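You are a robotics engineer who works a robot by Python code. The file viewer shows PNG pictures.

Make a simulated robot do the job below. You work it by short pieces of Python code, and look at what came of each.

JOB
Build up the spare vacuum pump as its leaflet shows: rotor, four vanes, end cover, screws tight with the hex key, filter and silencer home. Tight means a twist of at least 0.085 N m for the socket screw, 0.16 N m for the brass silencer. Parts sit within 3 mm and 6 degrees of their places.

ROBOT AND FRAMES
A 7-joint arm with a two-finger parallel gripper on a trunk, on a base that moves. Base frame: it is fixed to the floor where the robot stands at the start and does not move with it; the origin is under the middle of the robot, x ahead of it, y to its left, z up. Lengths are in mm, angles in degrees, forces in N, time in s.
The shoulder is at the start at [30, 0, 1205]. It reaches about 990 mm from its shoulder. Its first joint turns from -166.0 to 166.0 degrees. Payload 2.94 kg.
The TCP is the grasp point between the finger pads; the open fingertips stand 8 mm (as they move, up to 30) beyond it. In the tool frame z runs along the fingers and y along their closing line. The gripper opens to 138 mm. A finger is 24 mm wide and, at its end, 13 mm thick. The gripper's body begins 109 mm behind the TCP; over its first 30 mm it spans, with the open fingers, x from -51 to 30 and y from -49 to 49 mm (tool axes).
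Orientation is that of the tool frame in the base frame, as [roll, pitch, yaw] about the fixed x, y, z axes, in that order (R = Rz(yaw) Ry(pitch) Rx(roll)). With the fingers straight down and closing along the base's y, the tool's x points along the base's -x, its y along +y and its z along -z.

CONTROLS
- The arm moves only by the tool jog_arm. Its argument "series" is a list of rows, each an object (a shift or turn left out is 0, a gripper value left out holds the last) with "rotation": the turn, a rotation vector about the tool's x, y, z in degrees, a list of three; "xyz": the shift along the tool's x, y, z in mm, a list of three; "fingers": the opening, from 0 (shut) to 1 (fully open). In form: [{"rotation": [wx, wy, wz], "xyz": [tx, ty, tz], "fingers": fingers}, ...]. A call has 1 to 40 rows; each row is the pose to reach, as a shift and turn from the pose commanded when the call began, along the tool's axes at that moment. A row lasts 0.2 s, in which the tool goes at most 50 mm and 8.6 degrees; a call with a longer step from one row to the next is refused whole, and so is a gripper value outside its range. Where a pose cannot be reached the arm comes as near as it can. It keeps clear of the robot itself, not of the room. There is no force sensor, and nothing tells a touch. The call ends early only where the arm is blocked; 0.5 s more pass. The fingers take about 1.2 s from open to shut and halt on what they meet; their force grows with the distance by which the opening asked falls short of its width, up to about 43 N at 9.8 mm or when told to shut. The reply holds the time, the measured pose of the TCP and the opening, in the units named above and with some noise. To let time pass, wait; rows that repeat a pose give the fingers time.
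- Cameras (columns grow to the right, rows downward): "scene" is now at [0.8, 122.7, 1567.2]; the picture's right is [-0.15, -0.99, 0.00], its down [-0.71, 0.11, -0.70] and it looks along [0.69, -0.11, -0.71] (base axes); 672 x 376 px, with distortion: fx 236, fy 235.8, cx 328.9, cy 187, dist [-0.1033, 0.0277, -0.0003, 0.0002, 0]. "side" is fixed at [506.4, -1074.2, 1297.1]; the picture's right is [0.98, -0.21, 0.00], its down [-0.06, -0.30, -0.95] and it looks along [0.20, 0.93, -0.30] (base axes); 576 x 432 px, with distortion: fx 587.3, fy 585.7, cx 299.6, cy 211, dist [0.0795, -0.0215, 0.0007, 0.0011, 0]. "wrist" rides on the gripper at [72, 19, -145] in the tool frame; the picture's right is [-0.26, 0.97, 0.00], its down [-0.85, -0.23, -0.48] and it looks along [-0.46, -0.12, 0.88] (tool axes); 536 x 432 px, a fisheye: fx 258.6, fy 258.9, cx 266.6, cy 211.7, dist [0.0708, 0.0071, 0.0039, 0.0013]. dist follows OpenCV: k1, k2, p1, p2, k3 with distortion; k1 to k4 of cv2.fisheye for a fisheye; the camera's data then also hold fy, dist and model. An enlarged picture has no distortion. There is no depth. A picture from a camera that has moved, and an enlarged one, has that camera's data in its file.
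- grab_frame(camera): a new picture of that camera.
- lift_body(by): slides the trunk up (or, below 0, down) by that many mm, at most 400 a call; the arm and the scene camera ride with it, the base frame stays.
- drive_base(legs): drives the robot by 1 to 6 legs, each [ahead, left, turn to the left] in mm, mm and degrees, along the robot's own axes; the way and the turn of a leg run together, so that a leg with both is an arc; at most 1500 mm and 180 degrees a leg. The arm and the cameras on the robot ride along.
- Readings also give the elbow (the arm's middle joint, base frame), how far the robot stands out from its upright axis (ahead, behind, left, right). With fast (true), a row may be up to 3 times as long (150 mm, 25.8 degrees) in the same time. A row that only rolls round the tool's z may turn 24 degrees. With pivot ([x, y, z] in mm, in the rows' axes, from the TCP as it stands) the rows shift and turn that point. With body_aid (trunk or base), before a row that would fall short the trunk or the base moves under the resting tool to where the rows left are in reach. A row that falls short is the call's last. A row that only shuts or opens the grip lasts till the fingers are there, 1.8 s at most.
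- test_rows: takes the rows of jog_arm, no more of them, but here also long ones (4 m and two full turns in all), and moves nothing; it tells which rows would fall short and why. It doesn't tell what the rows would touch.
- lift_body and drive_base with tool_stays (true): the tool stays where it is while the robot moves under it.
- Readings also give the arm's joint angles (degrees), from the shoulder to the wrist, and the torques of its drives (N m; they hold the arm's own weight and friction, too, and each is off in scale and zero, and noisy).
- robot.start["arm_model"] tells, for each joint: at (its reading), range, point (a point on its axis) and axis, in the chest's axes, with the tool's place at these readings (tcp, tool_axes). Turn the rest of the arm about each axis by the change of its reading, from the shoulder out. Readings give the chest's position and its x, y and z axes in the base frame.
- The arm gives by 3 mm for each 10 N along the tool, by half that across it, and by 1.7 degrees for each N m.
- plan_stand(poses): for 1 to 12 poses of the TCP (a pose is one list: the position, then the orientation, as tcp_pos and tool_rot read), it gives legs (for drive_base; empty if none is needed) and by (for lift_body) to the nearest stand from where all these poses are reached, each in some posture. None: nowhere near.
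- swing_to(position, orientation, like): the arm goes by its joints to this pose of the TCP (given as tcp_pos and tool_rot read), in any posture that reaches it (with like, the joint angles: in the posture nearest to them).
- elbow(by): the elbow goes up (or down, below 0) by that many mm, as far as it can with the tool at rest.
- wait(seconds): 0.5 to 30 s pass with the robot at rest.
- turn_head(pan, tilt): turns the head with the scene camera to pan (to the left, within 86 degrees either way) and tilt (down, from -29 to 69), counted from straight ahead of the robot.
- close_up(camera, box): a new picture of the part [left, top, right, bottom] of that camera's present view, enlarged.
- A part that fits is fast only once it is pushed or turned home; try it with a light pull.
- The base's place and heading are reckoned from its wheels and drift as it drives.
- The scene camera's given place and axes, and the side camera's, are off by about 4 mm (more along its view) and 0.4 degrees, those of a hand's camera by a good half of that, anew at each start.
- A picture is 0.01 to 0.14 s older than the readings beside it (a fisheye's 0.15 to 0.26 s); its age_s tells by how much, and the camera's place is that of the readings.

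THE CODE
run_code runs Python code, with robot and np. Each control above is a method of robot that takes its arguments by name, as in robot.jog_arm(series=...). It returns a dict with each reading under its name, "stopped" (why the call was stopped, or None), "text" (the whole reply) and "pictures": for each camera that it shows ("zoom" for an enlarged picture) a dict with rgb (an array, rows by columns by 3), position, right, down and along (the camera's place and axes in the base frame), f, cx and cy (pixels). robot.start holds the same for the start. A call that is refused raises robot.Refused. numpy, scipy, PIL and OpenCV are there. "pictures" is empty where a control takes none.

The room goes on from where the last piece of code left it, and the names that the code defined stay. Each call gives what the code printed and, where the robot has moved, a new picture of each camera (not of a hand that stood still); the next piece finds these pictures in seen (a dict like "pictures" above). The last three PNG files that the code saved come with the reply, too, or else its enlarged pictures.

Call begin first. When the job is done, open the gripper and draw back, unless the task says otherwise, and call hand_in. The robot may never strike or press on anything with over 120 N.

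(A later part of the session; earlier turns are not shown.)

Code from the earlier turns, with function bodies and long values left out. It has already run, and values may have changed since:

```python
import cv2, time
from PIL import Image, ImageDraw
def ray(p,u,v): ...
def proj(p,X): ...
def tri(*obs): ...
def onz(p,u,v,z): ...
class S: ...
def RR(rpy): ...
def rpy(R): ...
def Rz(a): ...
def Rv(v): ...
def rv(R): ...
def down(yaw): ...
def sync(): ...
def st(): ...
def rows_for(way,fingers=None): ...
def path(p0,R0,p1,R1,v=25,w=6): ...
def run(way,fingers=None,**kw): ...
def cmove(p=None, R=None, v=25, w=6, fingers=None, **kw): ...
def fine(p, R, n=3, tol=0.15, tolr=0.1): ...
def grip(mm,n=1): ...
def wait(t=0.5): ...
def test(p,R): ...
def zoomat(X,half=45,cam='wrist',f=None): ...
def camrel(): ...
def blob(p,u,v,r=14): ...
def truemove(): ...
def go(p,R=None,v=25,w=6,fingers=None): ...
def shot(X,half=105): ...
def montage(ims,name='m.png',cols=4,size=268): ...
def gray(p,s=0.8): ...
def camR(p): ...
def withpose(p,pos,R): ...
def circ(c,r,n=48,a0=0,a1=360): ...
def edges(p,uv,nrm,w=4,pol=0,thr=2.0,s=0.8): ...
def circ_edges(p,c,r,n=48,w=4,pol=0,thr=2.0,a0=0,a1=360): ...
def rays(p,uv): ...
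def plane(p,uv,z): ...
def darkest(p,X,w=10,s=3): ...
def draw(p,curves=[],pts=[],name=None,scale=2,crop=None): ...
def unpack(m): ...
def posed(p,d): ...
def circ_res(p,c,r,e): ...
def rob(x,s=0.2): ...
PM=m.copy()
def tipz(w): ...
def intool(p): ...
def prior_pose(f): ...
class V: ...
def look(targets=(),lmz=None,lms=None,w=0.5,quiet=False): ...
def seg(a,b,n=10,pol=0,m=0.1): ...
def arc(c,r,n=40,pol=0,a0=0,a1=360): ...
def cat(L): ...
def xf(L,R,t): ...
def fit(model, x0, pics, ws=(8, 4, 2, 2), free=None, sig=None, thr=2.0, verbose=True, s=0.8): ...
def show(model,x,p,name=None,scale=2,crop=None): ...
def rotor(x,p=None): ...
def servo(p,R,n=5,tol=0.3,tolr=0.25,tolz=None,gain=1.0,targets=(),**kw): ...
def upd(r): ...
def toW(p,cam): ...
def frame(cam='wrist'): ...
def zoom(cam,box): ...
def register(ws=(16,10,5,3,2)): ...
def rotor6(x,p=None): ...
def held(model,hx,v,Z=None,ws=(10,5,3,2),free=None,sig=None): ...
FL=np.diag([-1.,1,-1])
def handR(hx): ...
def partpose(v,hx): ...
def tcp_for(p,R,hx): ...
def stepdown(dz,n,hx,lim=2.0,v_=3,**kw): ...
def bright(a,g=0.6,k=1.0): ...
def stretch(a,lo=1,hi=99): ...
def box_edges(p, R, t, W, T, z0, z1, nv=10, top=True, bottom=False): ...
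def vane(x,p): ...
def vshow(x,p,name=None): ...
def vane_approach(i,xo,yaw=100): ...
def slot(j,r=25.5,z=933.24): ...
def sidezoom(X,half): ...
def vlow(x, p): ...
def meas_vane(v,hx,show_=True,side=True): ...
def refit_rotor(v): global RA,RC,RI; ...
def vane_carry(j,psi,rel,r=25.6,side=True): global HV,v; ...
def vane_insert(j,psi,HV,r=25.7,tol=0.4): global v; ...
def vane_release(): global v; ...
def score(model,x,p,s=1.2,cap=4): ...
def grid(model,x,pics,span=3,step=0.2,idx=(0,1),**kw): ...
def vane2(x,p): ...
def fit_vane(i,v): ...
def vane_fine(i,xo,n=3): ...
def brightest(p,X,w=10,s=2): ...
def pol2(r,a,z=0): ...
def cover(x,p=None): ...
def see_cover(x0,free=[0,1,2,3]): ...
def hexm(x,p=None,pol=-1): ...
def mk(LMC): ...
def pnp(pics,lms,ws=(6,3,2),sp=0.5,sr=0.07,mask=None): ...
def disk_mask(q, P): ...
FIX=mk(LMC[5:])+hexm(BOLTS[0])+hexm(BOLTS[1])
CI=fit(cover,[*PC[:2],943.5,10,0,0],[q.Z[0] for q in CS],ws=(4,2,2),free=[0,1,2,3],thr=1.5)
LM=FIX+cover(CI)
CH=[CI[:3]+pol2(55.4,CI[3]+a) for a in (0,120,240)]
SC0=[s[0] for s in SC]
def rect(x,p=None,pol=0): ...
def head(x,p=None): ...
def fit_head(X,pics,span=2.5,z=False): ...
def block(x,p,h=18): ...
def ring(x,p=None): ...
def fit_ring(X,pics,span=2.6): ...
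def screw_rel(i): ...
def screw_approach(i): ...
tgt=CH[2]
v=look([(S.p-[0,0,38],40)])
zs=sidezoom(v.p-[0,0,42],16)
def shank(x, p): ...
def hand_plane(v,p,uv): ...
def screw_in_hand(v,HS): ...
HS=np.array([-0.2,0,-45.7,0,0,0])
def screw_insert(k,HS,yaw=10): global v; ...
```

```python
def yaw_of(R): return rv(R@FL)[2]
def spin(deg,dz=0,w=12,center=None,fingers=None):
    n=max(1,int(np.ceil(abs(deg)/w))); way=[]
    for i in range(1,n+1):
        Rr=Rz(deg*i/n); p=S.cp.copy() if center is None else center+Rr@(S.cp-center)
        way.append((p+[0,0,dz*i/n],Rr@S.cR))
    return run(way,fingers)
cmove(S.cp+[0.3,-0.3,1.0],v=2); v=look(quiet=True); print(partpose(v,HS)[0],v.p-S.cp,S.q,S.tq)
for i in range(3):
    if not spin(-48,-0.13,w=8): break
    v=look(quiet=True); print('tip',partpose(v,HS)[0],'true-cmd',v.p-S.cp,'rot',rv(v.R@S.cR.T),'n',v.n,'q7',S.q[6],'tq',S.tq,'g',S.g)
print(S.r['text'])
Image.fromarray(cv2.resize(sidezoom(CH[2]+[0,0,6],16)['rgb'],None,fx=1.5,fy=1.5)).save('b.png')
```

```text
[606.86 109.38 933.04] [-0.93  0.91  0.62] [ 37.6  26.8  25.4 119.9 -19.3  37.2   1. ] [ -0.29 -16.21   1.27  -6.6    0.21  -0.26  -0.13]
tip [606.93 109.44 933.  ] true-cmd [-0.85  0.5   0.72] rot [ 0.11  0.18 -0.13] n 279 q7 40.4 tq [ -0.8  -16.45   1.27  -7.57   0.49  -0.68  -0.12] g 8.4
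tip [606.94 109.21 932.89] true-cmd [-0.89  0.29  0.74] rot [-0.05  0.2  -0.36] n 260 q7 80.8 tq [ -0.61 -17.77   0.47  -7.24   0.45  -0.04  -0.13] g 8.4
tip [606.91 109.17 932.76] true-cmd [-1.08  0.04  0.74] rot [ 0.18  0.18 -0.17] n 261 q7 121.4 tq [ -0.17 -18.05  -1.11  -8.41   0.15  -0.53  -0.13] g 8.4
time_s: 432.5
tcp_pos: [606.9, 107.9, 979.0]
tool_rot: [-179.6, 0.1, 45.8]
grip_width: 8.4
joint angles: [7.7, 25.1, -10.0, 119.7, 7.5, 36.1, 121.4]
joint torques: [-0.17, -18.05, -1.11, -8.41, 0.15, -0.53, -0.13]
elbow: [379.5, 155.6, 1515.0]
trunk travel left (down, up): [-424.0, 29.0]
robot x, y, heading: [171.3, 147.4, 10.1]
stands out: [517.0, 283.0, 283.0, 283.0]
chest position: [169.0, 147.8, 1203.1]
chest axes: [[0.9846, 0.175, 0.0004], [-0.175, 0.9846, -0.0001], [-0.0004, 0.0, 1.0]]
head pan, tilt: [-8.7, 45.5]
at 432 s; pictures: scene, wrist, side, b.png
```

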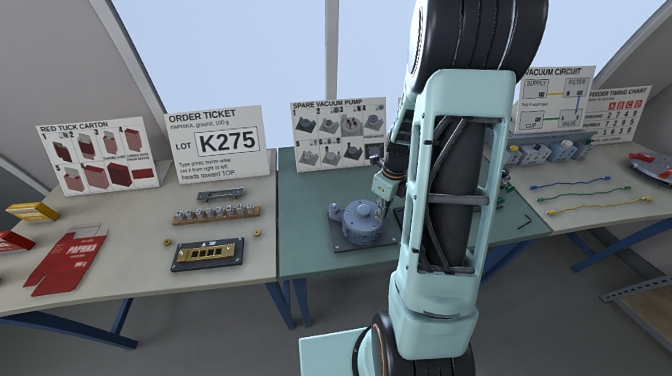

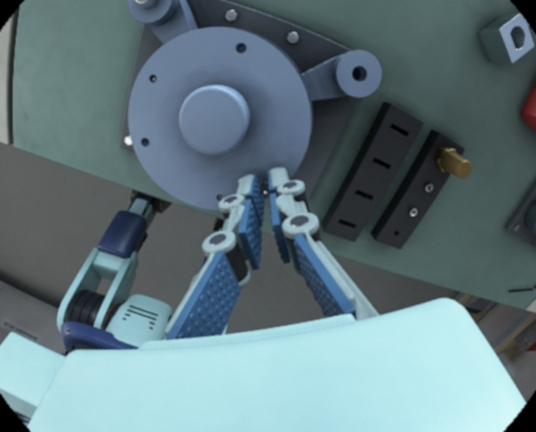

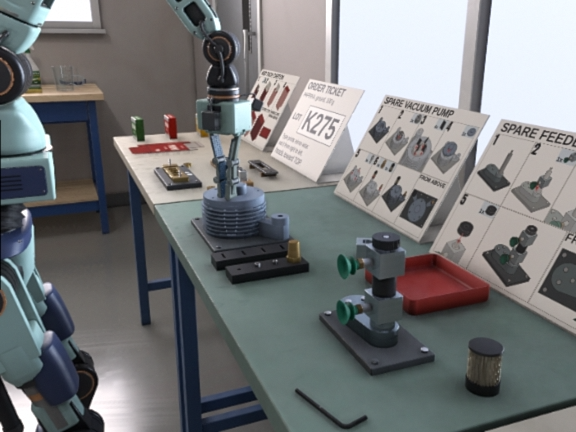

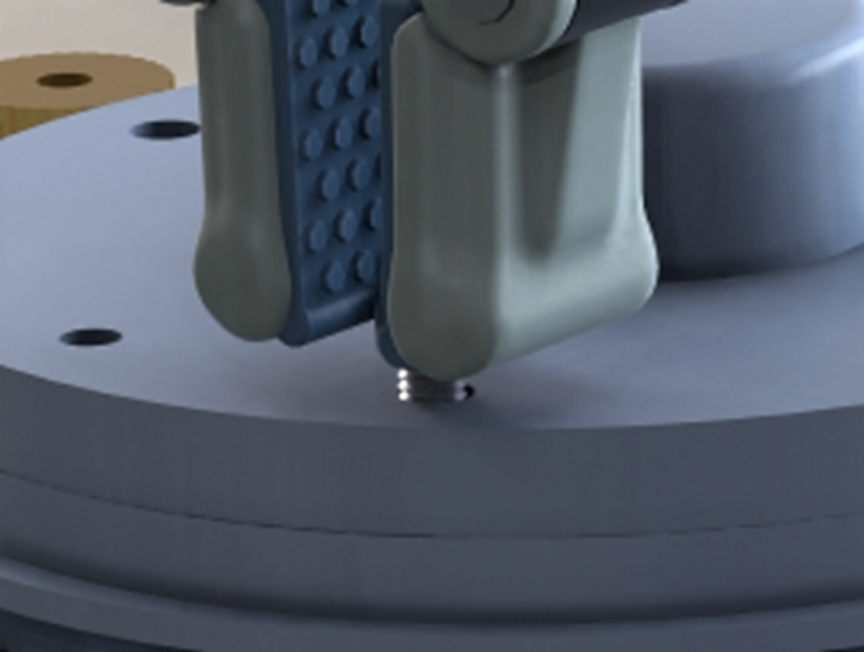

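```python
cmove(S.cp+[-0.5,0,2.5],v=2); v=look(quiet=True); print('pull: tip',partpose(v,HS)[0],'true-cmd',v.p-S.cp,S.tq)
cmove(S.cp+[0,0,-1.7],v=2)
AX=[np.array([606.95,109.25,0]),None,None]
AX={2:np.array([PM[5],PM[6],0]),1:np.array([PM[7],PM[8],0]),0:np.array([PM[9],PM[10],0])}
S.yaw=10-144
def stroke(k,tip,deg=300,y0=170):
    """regrip at yaw y0 and turn clockwise by deg; returns the new tip height"""
    global v
    grip(20)
    if not spin(y0-S.yaw,w=20): return None
    S.yaw=y0
    want=AX[k]+[0,0,tip+45.7]
    v=look(quiet=True); e=want-v.p
    if np.linalg.norm(e)>0.7:
        cmove(S.cp+0.7*e); v=look(quiet=True); e=want-v.p
    if np.linalg.norm(e)>2: print('off',e); return None
    grip(0); g=S.g; v=look(quiet=True); z0=v.p[2]
    # keep the commanded axis on the screw's
    S_shift=(AX[k]+OFFC-S.cp)*[1,1,0]
    if not 7<g<10.5: print('grip',g); return None
    n=int(np.ceil(deg/15)); way=[(S.cp+S_shift*min(1,i/6)+[0,0,-deg/360*i/n-0.3*min(1,i/3)],Rz(-deg*i/n)@S.cR) for i in range(1,n+1)]
    if not run(way): return None
    S.yaw=y0-deg
    v=look(quiet=True); print('e',e,'g',g,S.g,'dz %.2f'%(v.p[2]-z0),'true-cmd',v.p-S.cp,'off axis',(v.p-AX[k])[:2],'q',S.q[[2,6]],'tq7',S.tq[6])
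    return tip-deg/360
OFFC=np.array([0.4,-0.4,0])
tip=932.76
for i in range(2):
    t=stroke(2,tip)
    if t is None: break
    tip=t
print(tip)
Image.fromarray(cv2.resize(sidezoom(CH[2]+[0,0,6],16)['rgb'],None,fx=1.5,fy=1.5)).save('b.png')
```

```text
pull: tip [606.89 109.17 932.78] true-cmd [-0.65  0.03 -1.74] [ -0.01 -20.3   -1.14  -9.02   0.     0.13  -0.16]
e [-0.58  0.52  0.51] g 8.5 8.5 dz -0.54 true-cmd [ 0.08  0.84 -0.22] off axis [0.48 0.44] q [-10.2 117.1] tq7 -0.12
e [ 0.03 -0.76 -0.87] g 8.2 8.2 dz -0.77 true-cmd [-0.43  0.3   0.59] off axis [-0.03 -0.1 ] q [ -9.8 118.3] tq7 -0.12
931.0933333333332
at 459 s; pictures: scene, wrist, side, b.png
```

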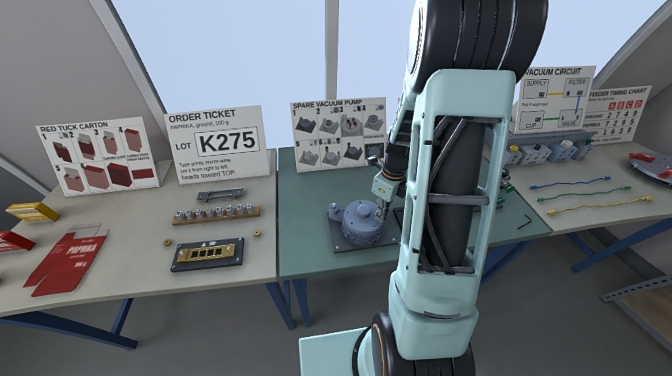

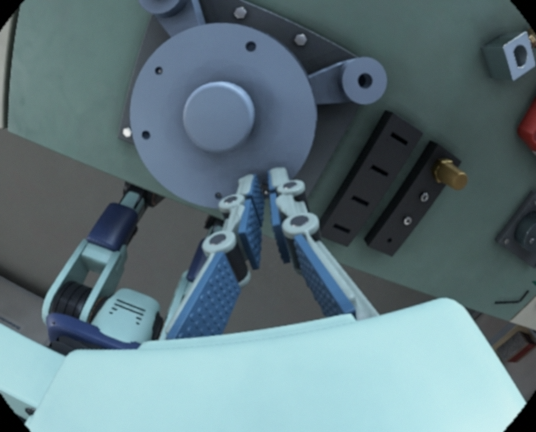

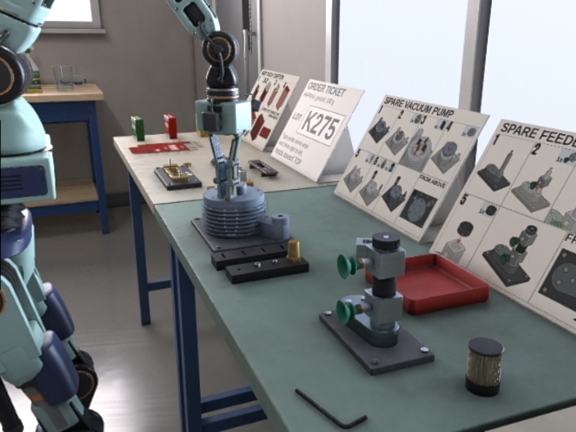

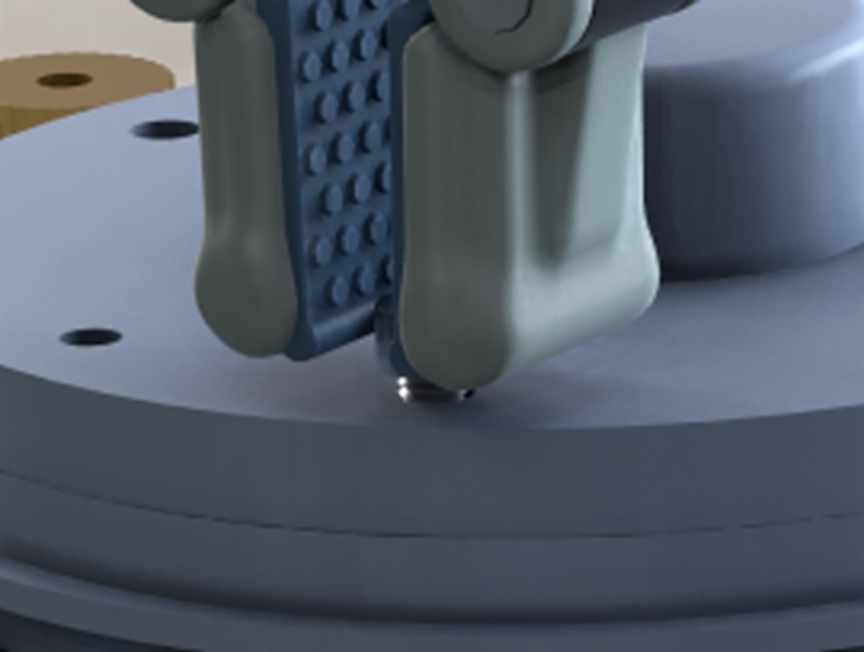

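```python
for i in range(2):
    t=stroke(2,tip)
    if t is None: break
    tip=t
print(tip)
def headside(x,p):
    t=np.array(x[:3]); c=np.array(p['position'])-t; a=np.degrees(np.arctan2(c[1],c[0])); n=np.cross([0,0,1],c); n/=np.linalg.norm(n)
    return [arc(t-[0,0,0.3],4.8,16,0,a+120,a+245),arc(t-[0,0,x[3]],5.0,16,0,a-60,a+65),seg(t+n*5-[0,0,1],t+n*5-[0,0,5.5],8),seg(t-n*5-[0,0,1],t-n*5-[0,0,5.5],8)]
def head_height(k,guess,name='b.png'):
    zs=sidezoom(AX[k]+[0,0,guess-3],12)
    x=fit(headside,[*AX[k][:2],guess,6.0],[zs],ws=(6,4,3),free=[0,2],s=1.2,thr=1.5)
    u,w=proj(zs,x[:3])[0]; show(headside,x,zs,name,scale=4,crop=(u-90,w-50,u+90,w+100)); return x[2]
grip(20); spin(60,w=20); S.yaw+=60; cmove(S.cp+[0,0,30],v=8)
hz=head_height(2,tip+22.1)
```

```text
e [ 0.08 -0.38 -0.14] g 8.5 8.3 dz -0.71 true-cmd [-0.41  0.24 -0.12] off axis [-0.01 -0.16] q [ -9.9 117.8] tq7 -0.12
e [-0.02  0.17  0.35] g 8.3 8.3 dz -0.57 true-cmd [-0.29  0.56  0.01] off axis [0.11 0.16] q [-10.1 117.8] tq7 -0.15
929.4266666666665
fit [607.13 109.25 950.61   6.  ] n 40 / 48 med 0.61
at 486 s; pictures: scene, wrist, side, b.png
```

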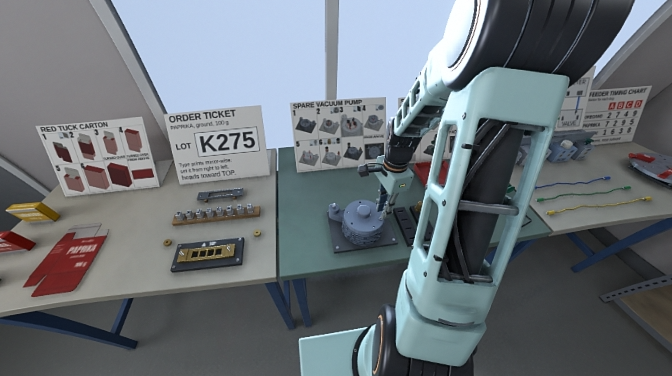

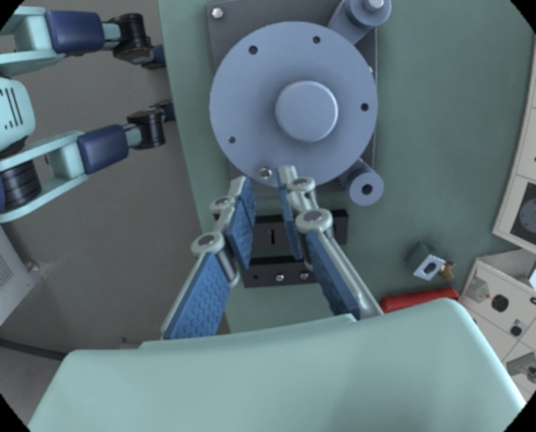

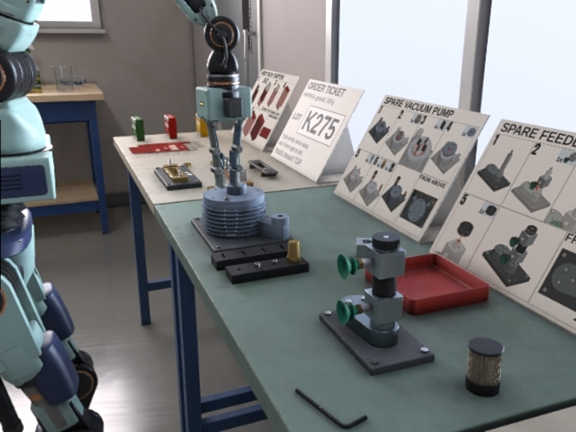

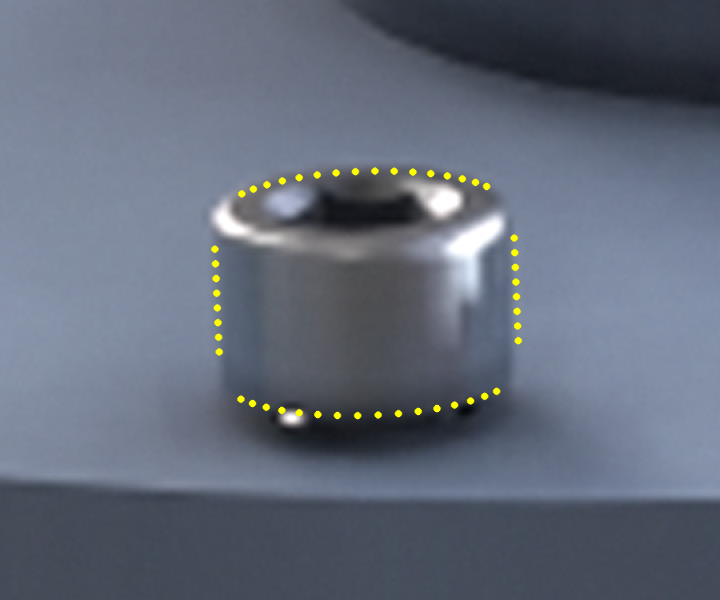

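```python
def remove_hole_lm():
    global LM
    L=cover(CI); LM=FIX+[L[0]]+[L[1+k] for k in range(3) if k not in DONE]+L[4:]
DONE=[2]; remove_hole_lm()
def screw_fetch(i):
    go([S.cp[0],S.cp[1],1030]); go([SC0[i][0],SC0[i][1],1000],down(10),w=10); S.yaw=10; grip(24)
    go([SC0[i][0]+1,SC0[i][1],935],v=15); return screw_approach(i)
rel=screw_fetch(1)
def screw_bring(k):
    global v
    grip(12); grip(0); print('g',S.g)
    if not 7<S.g<10.5: return None
    go(S.cp+[0,0,25],v=5); go(S.cp+[0,0,115],v=20)
    go([CH[k][0],CH[k][1],1035],v=20); go([CH[k][0],CH[k][1],1002],v=10)
    v=look(); return screw_in_hand(v,np.array([rel[0],0,rel[2]-22.1,0,0,0]))
if np.linalg.norm(rel[:2])<1.0 and abs(rel[2]+23.5)<1: h=screw_bring(1)
```

```text
Traceback (most recent call last):
  File "code69", line 7, in screw_fetch
    go([S.cp[0],S.cp[1],1030]); go([SC0[i][0],SC0[i][1],1000],down(10),w=10); S.yaw=10; grip(24)
                                ~~^^^^^^^^^^^^^^^^^^^^^^^^^^^^^^^^^^^^^^^^^^
  File "code13", line 2, in go
    def go(p,R=None,v=25,w=6,fingers=None): return cmove(p,R,v,w,fingers)
                                                   ~~~~~^^^^^^^^^^^^^^^^^
  File "code8", line 26, in cmove
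    return run(path(S.cp,S.cR,p,R,v,w),fingers,**kw)
  File "code8", line 19, in run
    r=upd(robot.jog_arm(series=rows_for(chunk,fingers),**kw))
          ~~~~~~~~~~~~~^^^^^^^^^^^^^^^^^^^^^^^^^^^^^^^^^^^^^
Refused: row 1 steps farther than a row can; nothing moved
at 487 s; pictures: scene, wrist, side
```

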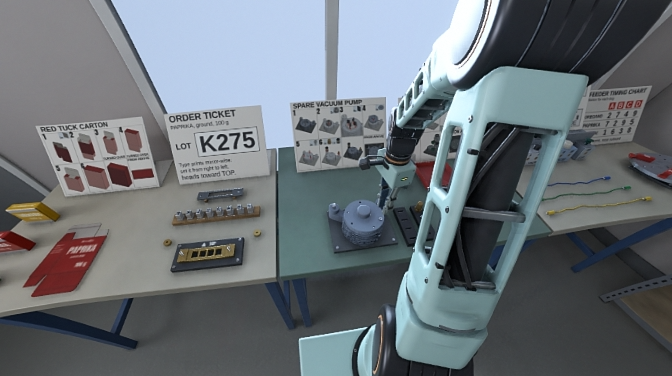

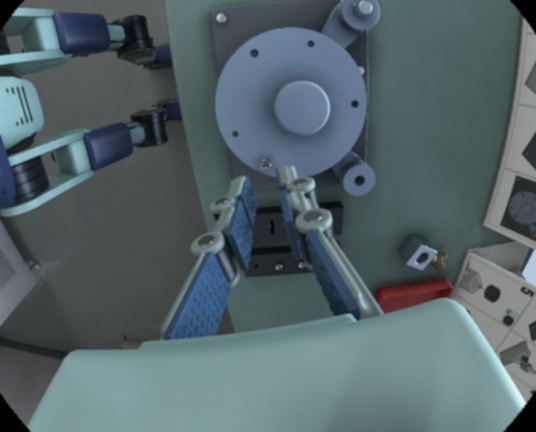

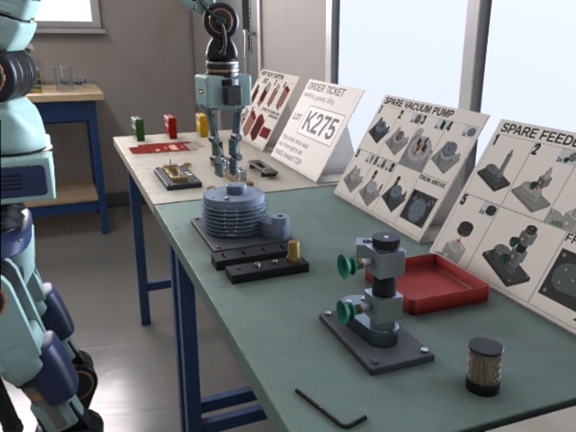

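```python
def screw_fetch(i):
    go([S.cp[0],S.cp[1],1030]); go([SC0[i][0],SC0[i][1],1000],down(10),w=8); S.yaw=10; grip(24)
    go([SC0[i][0]+1,SC0[i][1],935],v=15); return screw_approach(i)
def screw_bring(k):
    global v
    grip(12); grip(0); print('g',S.g)
    if not 7<S.g<10.5: return None
    go(S.cp+[0,0,25],v=5); go(S.cp+[0,0,115],v=20)
    go([CH[k][0],CH[k][1],1035],v=20); go([CH[k][0],CH[k][1],1002],v=10)
    v=look(); return screw_in_hand(v,np.array([rel[0],0,rel[2]-22.1,0,0,0]))
rel=screw_fetch(1)
if np.linalg.norm(rel[:2])<1.0 and abs(rel[2]+23.5)<1: h=screw_bring(1)
```

```text
head [642.16 -76.22 872.5 ] rel [  0.55  -0.82 -62.66] true-cmd [-1.6   0.82  0.16] n 212
head [642.27 -76.19 872.5 ] rel [ -0.07   0.34 -32.36] true-cmd [-1.41  0.51 -2.49] n 142
head [642.25 -76.2  872.5 ] rel [ -1.73   1.23 -23.36] true-cmd [ 0.28 -0.63 -2.63] n 131
head [642.25 -76.27 872.5 ] rel [  0.45   0.14 -23.49] true-cmd [-0.7  -0.47 -2.6 ] n 133
g 8.2
look n 235 med 0.59 d [-0.48  1.63 -0.76  0.06 -0.    0.02] true tcp [ 589.77  206.64 1000.52] true-cmd [-0.75  2.44 -1.48] [0.01 0.11 0.27]
fit [591.05 206.73 954.93   0.     0.02] n 18 / 28 med 0.24
tip in hand [  1.36  -0.16 -45.59] lean 0.017143491416362858
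at 506 s; pictures: scene, wrist, side, a.png, c.png
```

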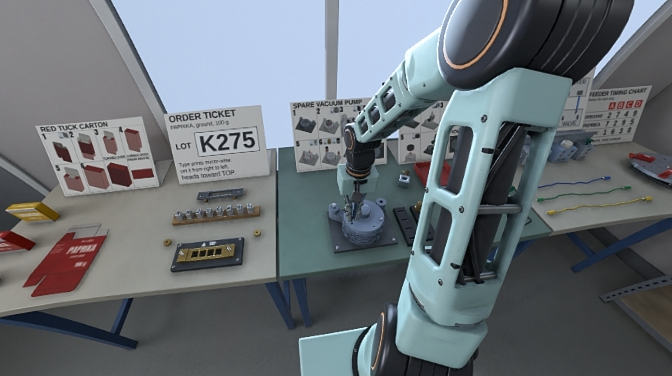

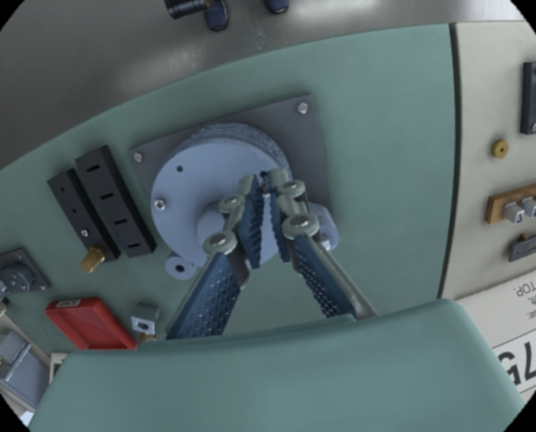

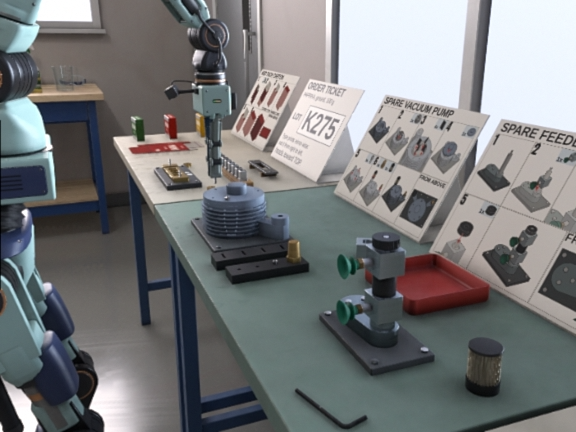

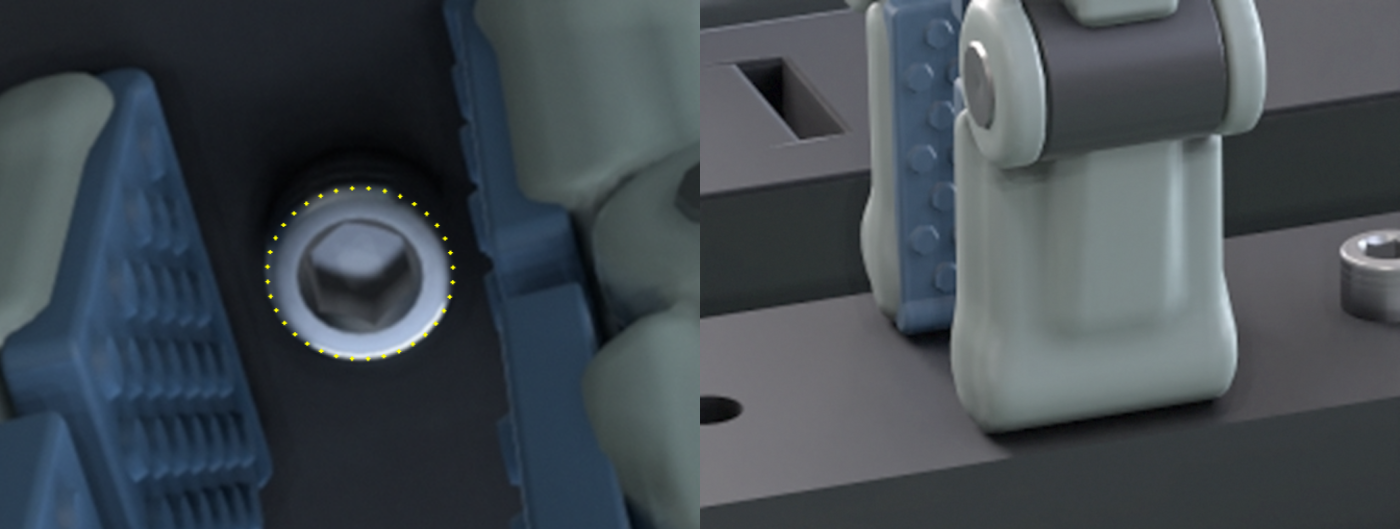

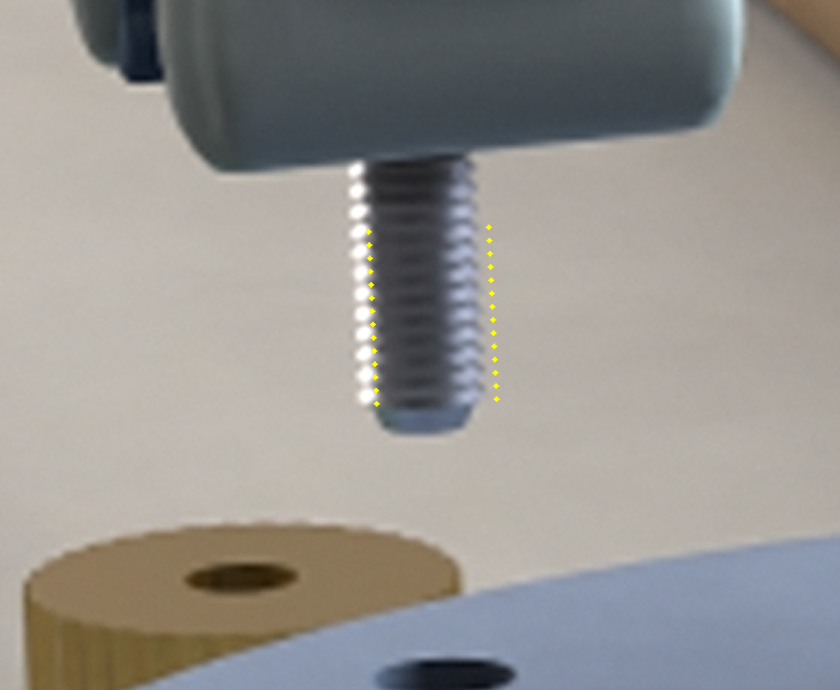

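```python
HS=np.array([0.6,0,-45.6,0,0,0])
OFFS=[]
_look=look
def look(*a,**k):
    v=_look(*a,**k); OFFS.append(v.p-v.cp); return v
def screw_start(k,HS):
    global v,tip,OFFC
    OFFS.clear()
    if not screw_insert(k,HS): return False
    pp=partpose(v,HS)[0]
    if not 932.4<pp[2]<933.6: print('not at the thread'); return False
    OFFC=-np.mean(OFFS[:-3],0)*[1,1,0]; z0=np.mean(OFFS[:-3],0)[2]; print('OFFC',OFFC,z0)
    cmove(np.array([*(AX[k]+OFFC-Rz(10)@[HS[0],HS[1],0])[:2],v.p[2]-z0-1.5]),v=2)
    for i in range(3):
        if not spin(-48,-0.13,w=8,center=AX[k]+OFFC): return False
        v=look(quiet=True); pp=partpose(v,HS)[0]; print('tip',pp,'true-cmd',v.p-S.cp,'q7',S.q[6],'tq',S.tq,'g',S.g)
    S.yaw=10-144; tip=pp[2]
    cmove(S.cp+[0,0,3],v=2); v=look(quiet=True); print('pull: tip',partpose(v,HS)[0],'true-cmd',v.p-S.cp,S.tq); ok=partpose(v,HS)[0][2]-tip<0.3
    cmove(S.cp+[0,0,-1.5],v=2); return ok
ok=screw_start(1,HS); print(ok)
```

```text
servo 0 e [ 1.06 -1.42  1.11] er [-0.   -0.09 -0.28] n 214 med 0.57 cmd-tgt [0. 0. 0.]
 servo 1 e [-0.17 -0.42  0.05] er [-0.02 -0.06  0.22] n 220 med 0.62 cmd-tgt [ 0.63 -0.85  0.66]
hole [590.51 204.2  943.46]
tip [589.34 204.62 943.72] lag -0.20 dev [-1.73  1.29] dtq [-0.22 -0.37  0.   -0.02]
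tip [590.56 204.61 941.77] lag -0.15 dev [-0.51  1.26] dtq [-0.39 -0.14  0.01  0.  ]
tip [590.59 205.54 940.27] lag 0.35 dev [-0.5  2.2] dtq [-0.3   0.14  0.03 -0.01]
tip [589.54 204.5  938.18] lag 0.26 dev [-1.55  1.14] dtq [-0.34 -0.17  0.01  0.  ]
tip [590.7  204.55 936.16] lag 0.24 dev [-0.4   1.21] dtq [-0.6   0.04  0.02  0.02]
tip [590.49 204.39 934.13] lag 0.21 dev [-0.59  1.07] dtq [-0.78 -0.18  0.09 -0.18]
tip [590.29 204.01 932.87] lag 0.46 dev [-0.76  0.68] dtq [-0.09 -0.54  0.1  -0.36]
tip [590.31 204.04 932.91] lag 1.99 dev [-0.77  0.69] dtq [ 1.73  1.21  0.06 -0.4 ]
OFFC [ 0.89 -1.4   0.  ] -0.6945367021418178
tip [590.39 203.97 932.84] true-cmd [-0.84  1.56  0.86] q7 53.8 tq [ -0.23 -16.47   0.39  -6.9    0.13  -0.03  -0.13] g 8.8
tip [590.32 203.82 932.65] true-cmd [-0.74  1.47  0.8 ] q7 94.0 tq [ -0.24 -17.24  -0.38  -8.41   0.13  -0.65  -0.14] g 8.8
tip [590.34 203.7  932.53] true-cmd [-0.96  1.22  0.82] q7 134.9 tq [ -0.09 -15.82  -0.87  -7.86   0.16  -0.73  -0.16] g 8.8
pull: tip [590.31 203.7  932.53] true-cmd [-1.03  1.2  -2.18] [ -0.07 -19.6   -1.03  -9.26   0.06   0.16  -0.11]
True
at 525 s; pictures: scene, wrist, side, 1483_zoom.png, 1484_zoom.png, 1485_zoom.png
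```

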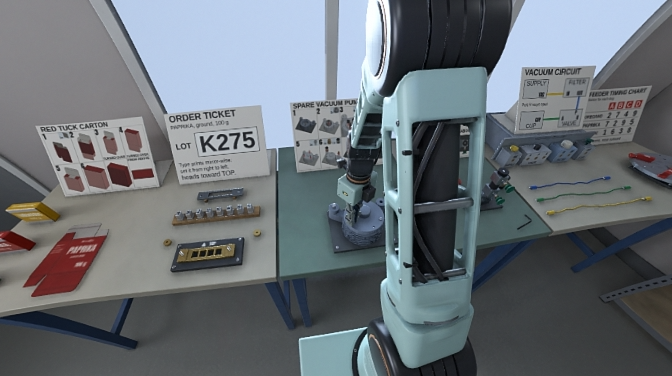

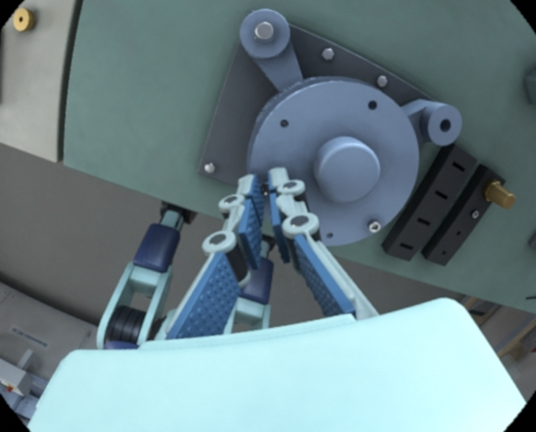

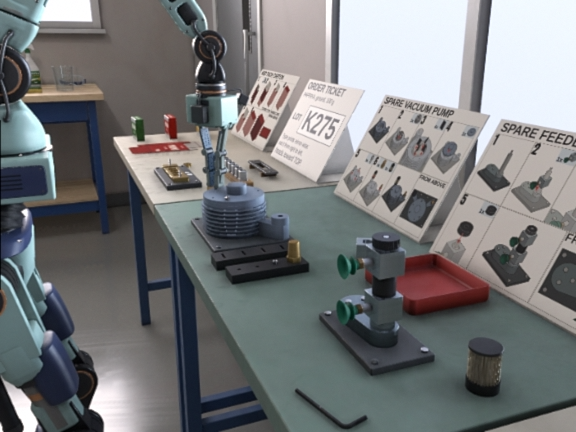

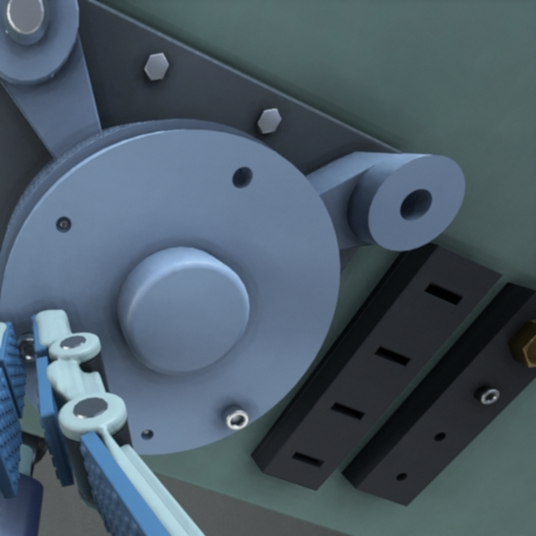

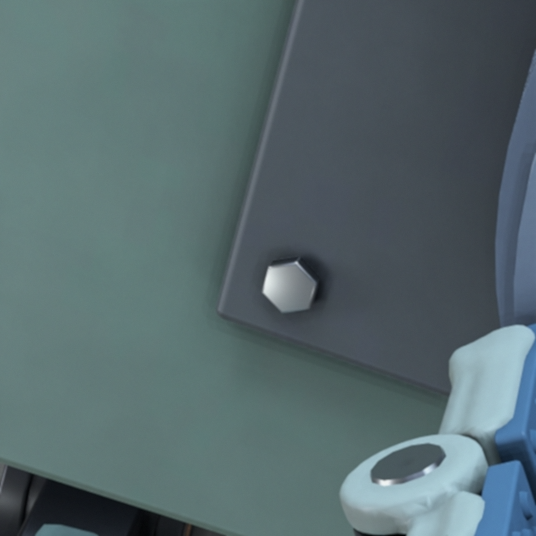

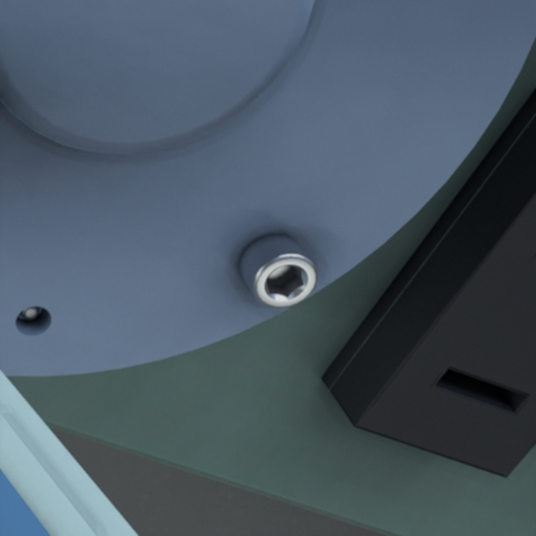

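```python
DONE=[1,2]; remove_hole_lm()
for i in range(4):
    t=stroke(1,tip-0.1)
    if t is None: break
    tip=t+0.1
print(tip)
grip(20); spin(60,w=20); S.yaw+=60; cmove(S.cp+[0,0,30],v=8)
hz=head_height(1,tip+21.5)
```

```text
e [-0.16  0.1   0.13] g 8.3 8.4 dz -0.65 true-cmd [-0.63  1.62  0.38] off axis [0.26 0.22] q [ -8.8 131.5] tq7 -0.14
e [ 0.33 -0.7   0.34] g 8.3 8.6 dz -0.67 true-cmd [-0.96  1.16  0.24] off axis [-0.07 -0.24] q [ -8.8 131.8] tq7 -0.15
e [0.27 0.2  0.64] g 8.2 8.4 dz -0.40 true-cmd [-0.37  1.89  0.1 ] off axis [0.52 0.49] q [ -9.9 130.6] tq7 -0.16
e [0.21 0.03 0.99] g 8.2 8.6 dz -0.03 true-cmd [-0.75  1.43 -0.48] off axis [0.14 0.03] q [-10.7 130.8] tq7 -0.09
929.1996823194352
fit [590.44 203.73 950.68   6.  ] n 42 / 48 med 1.04
at 578 s; pictures: scene, wrist, side, b.png
```

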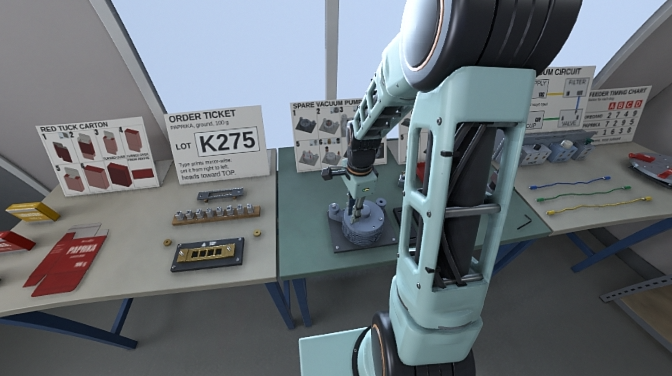

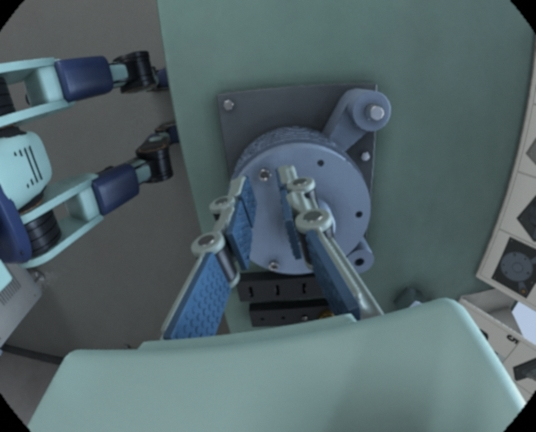

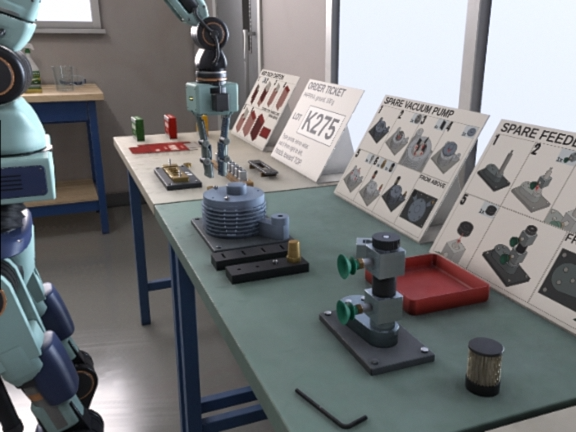

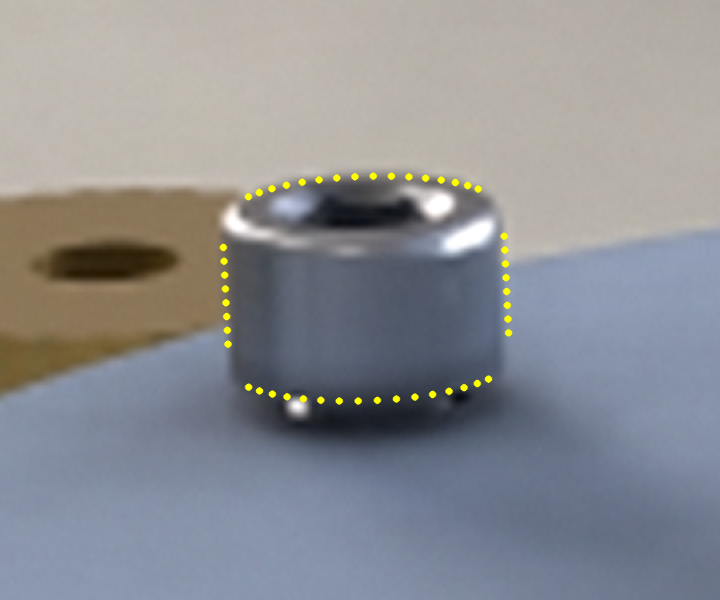

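```python
rel=screw_fetch(2)
if np.linalg.norm(rel[:2])<1.0 and abs(rel[2]+23.5)<1: h=screw_bring(0)
```

```text
head [677.18 -70.14 872.5 ] rel [ -1.51   0.98 -62.59] true-cmd [ 0.65 -1.1   0.09] n 236
head [676.93 -70.2  872.5 ] rel [ -0.34  -1.1  -33.05] true-cmd [ 0.75 -0.05 -1.86] n 141
head [676.98 -70.23 872.5 ] rel [  0.25   0.61 -22.91] true-cmd [ 0.44 -1.03 -2.45] n 127
head [677.04 -70.12 872.5 ] rel [  0.25   0.59 -22.88] true-cmd [ 0.33 -1.32 -2.89] n 127
head [676.95 -70.25 872.5 ] rel [  0.26   0.51 -24.06] true-cmd [ 0.04 -1.79 -2.14] n 129
g 8.2
look n 294 med 0.52 d [ 0.24  1.36 -0.39 -0.12 -0.03  0.13] true tcp [ 681.32  172.77 1001.55] true-cmd [ 0.59  1.26 -0.45] [-0.05  0.16  0.  ]
fit [680.66 172.77 955.39   0.     0.47] n 14 / 28 med 0.51
tip in hand [ -0.51   0.14 -46.16] lean 0.4739963099968124
at 599 s; pictures: scene, wrist, side, a.png, c.png
```

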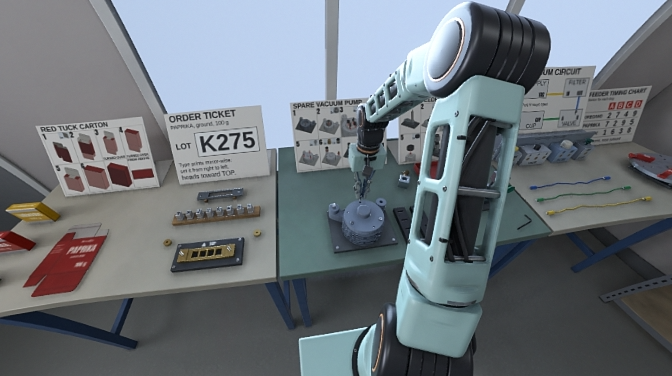

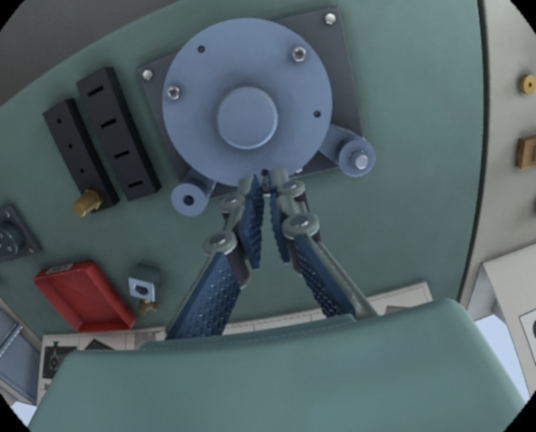

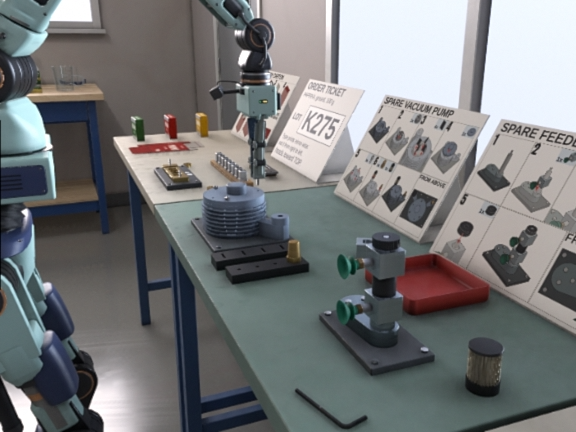

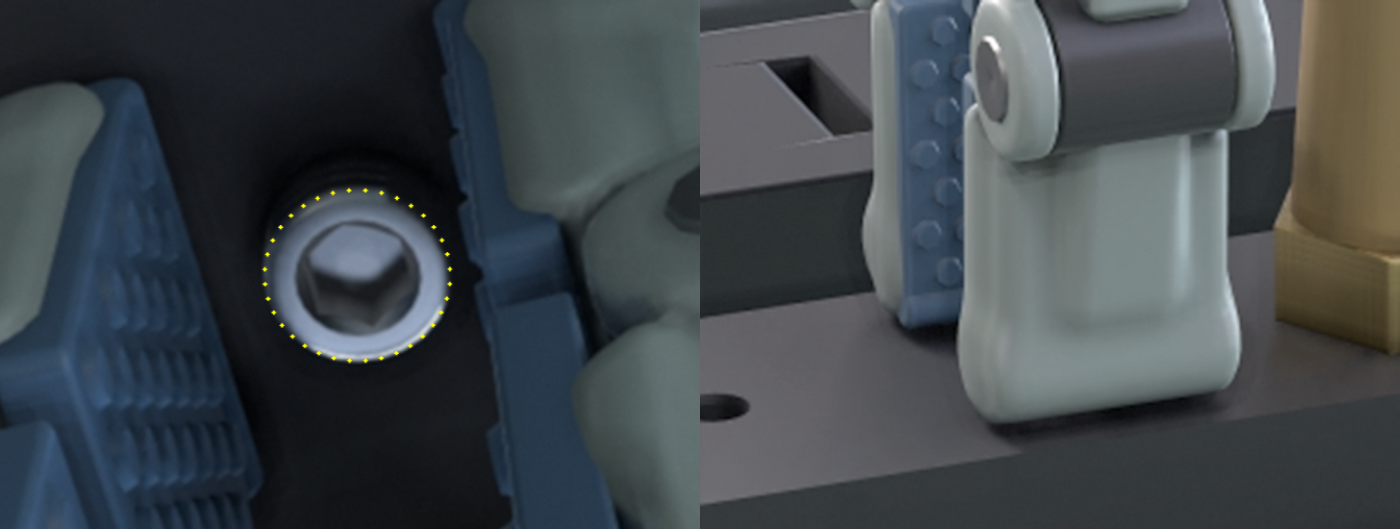

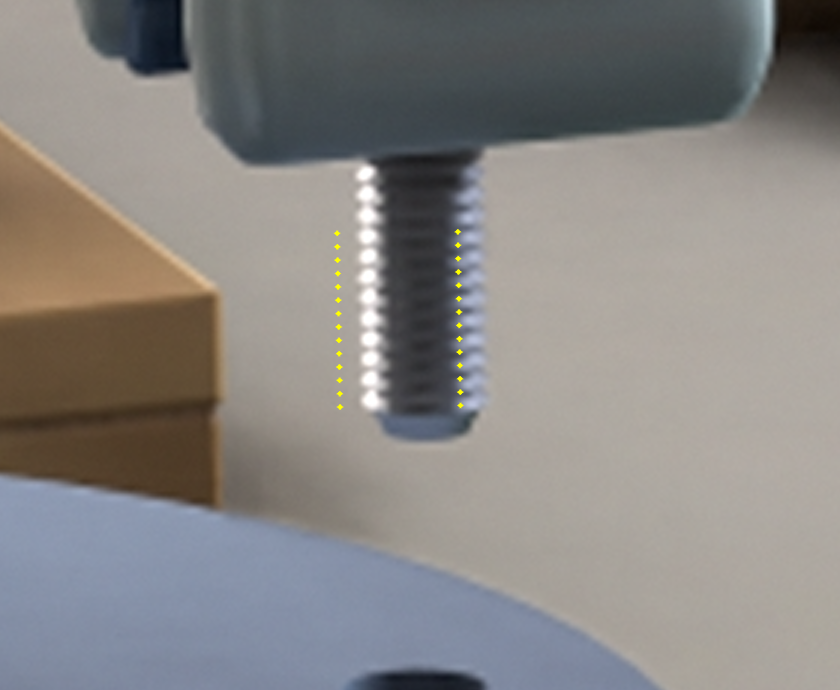

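```python
HS=np.array([0.55,0,-46.1,0,0,0])
ok=screw_start(0,HS); print(ok)
Image.fromarray(cv2.resize(sidezoom(CH[0]+[-10,0,10],22)['rgb'],None,fx=1.5,fy=1.5)).save('b.png')
```

```text
servo 0 e [ 0.66 -1.86 -0.11] er [ 0.05 -0.16 -0.  ] n 282 med 0.54 cmd-tgt [0. 0. 0.]
 servo 1 e [ 0.55 -0.84 -0.15] er [ 0.05 -0.16  0.01] n 280 med 0.59 cmd-tgt [ 0.4  -1.12 -0.06]
 servo 2 e [-0.52  0.16  0.94] er [ 0.06 -0.16  0.  ] n 285 med 0.55 cmd-tgt [ 0.73 -1.62 -0.15]
 servo 3 e [-0.35  0.17  0.89] er [0.04 0.34 0.01] n 284 med 0.60 cmd-tgt [ 0.42 -1.52  0.41]
hole [680.73 171.5  943.46]
tip [681.28 171.31 942.98] lag -0.10 dev [-0.15  1.38] dtq [-0.53  0.14  0.02  0.01]
tip [681.28 171.3  940.97] lag -0.11 dev [-0.15  1.36] dtq [-0.32  0.2   0.01  0.02]
tip [681.35 171.36 939.39] lag 0.31 dev [-0.07  1.43] dtq [-0.27  0.27  0.01  0.03]
tip [681.32 172.34 937.33] lag 0.25 dev [-0.12  2.4 ] dtq [-0.61  0.22  0.02  0.05]
tip [680.33 171.27 935.44] lag 0.36 dev [-1.1   1.33] dtq [-0.57  0.33  0.    0.  ]
tip [680.49 171.13 932.96] lag -0.12 dev [-0.86  1.21] dtq [-2.02 -1.79  0.   -0.78]
tip [680.51 171.12 932.97] lag 1.39 dev [-0.92  1.19] dtq [ 0.34  0.97  0.   -0.36]
tip [680.5  171.11 932.96] lag 2.88 dev [-0.91  1.19] dtq [ 3.2   1.24 -0.08 -0.9 ]
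OFFC [ 0.39 -1.62  0.  ] -0.8356999434736659
tip [680.6  171.09 932.87] true-cmd [-0.43  1.89  0.71] q7 45.4 tq [  0.66 -21.3   -0.83  -9.    -0.42  -0.4   -0.13] g 8.6
tip [680.72 170.97 932.66] true-cmd [-0.33  1.95  0.62] q7 85.4 tq [  1.37 -19.62  -2.06  -7.21  -0.58  -0.03  -0.15] g 8.6
tip [680.65 170.84 932.51] true-cmd [-0.18  1.57  0.6 ] q7 125.7 tq [  0.99 -21.2   -3.02  -7.86  -0.54  -0.23  -0.12] g 8.6
pull: tip [680.62 170.85 932.5 ] true-cmd [-0.19  1.62 -2.4 ] [  0.22 -24.14  -2.28 -10.05  -0.15   0.03  -0.16]
True
at 619 s; pictures: scene, wrist, side, b.png
```

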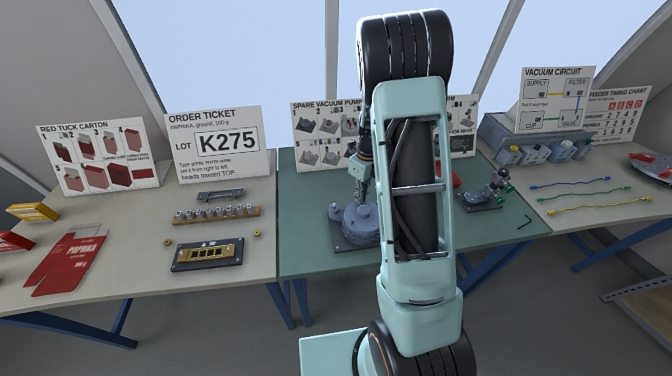

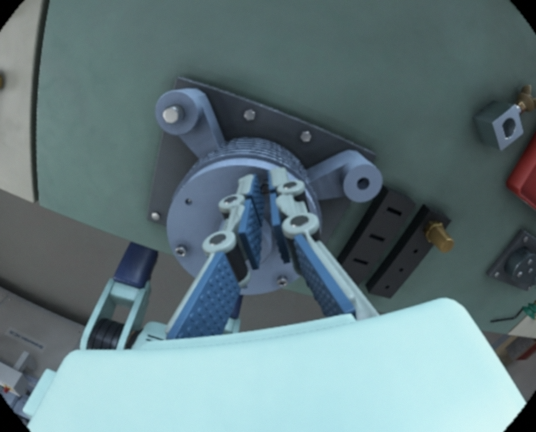

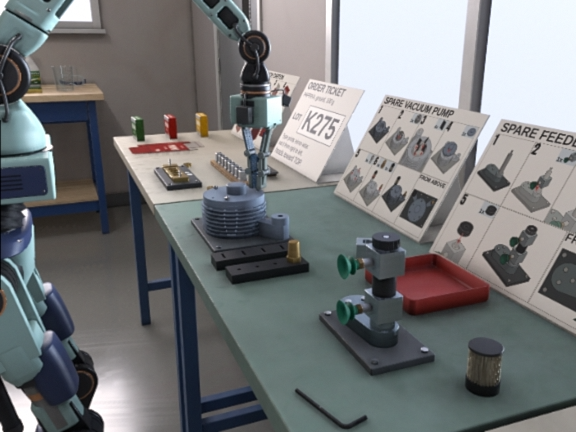

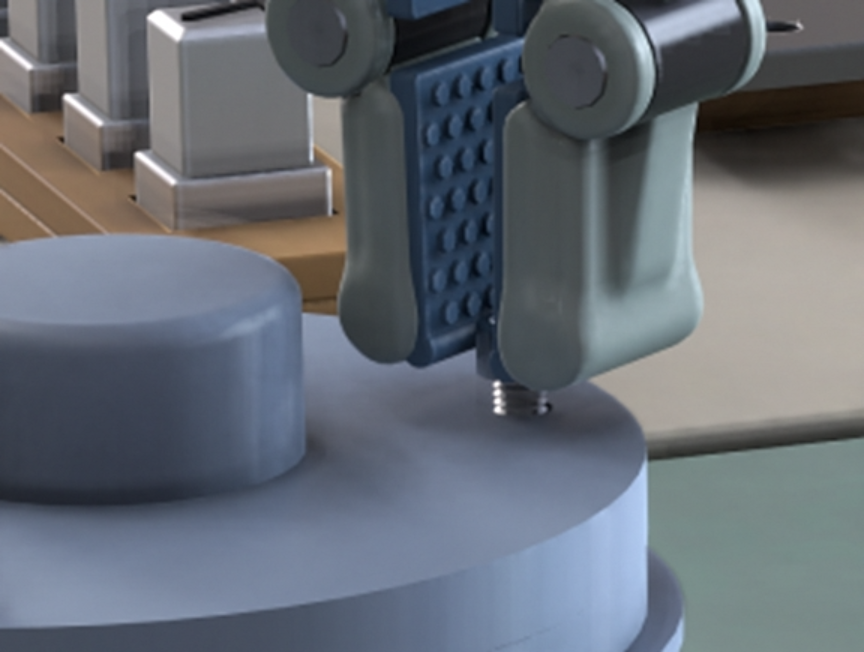

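```python
DONE=[0,1,2]; remove_hole_lm()
_grip=grip
def grip(mm,n=1): return _grip(min(mm,S.maxopen),n)
S.maxopen=16
for i in range(4):
    t=stroke(0,tip-0.1)
    if t is None: break
    tip=t+0.1
print(tip)
grip(16); cmove(S.cp+[0,0,40],v=8); S.maxopen=138; spin(10-S.yaw,w=20); S.yaw=10
hz=head_height(0,tip+21.5)
```

```text
e [-0.43 -0.09 -0.02] g 8.7 8.6 dz -0.77 true-cmd [ 0.01  1.82 -0.16] off axis [0.4  0.21] q [-16.  121.9] tq7 -0.13
e [-0.02  0.51  0.92] g 8.8 8.6 dz -0.57 true-cmd [-0.35  1.45 -1.33] off axis [ 0.03 -0.16] q [-15.7 121.9] tq7 -0.1
e [-0.86  0.21  0.18] g 8.5 8.4 dz -0.69 true-cmd [ 0.26  2.15 -0.48] off axis [0.64 0.54] q [-15.7 122. ] tq7 -0.09
e [-0.57  0.77 -0.52] g 8.2 8.2 dz -0.92 true-cmd [ 0.07  1.96 -0.29] off axis [0.46 0.35] q [-14.9 122.5] tq7 -0.19
929.1725702771357
fit [680.54 170.85 950.26   6.  ] n 43 / 48 med 1.33
at 674 s; pictures: scene, wrist, side, b.png
```

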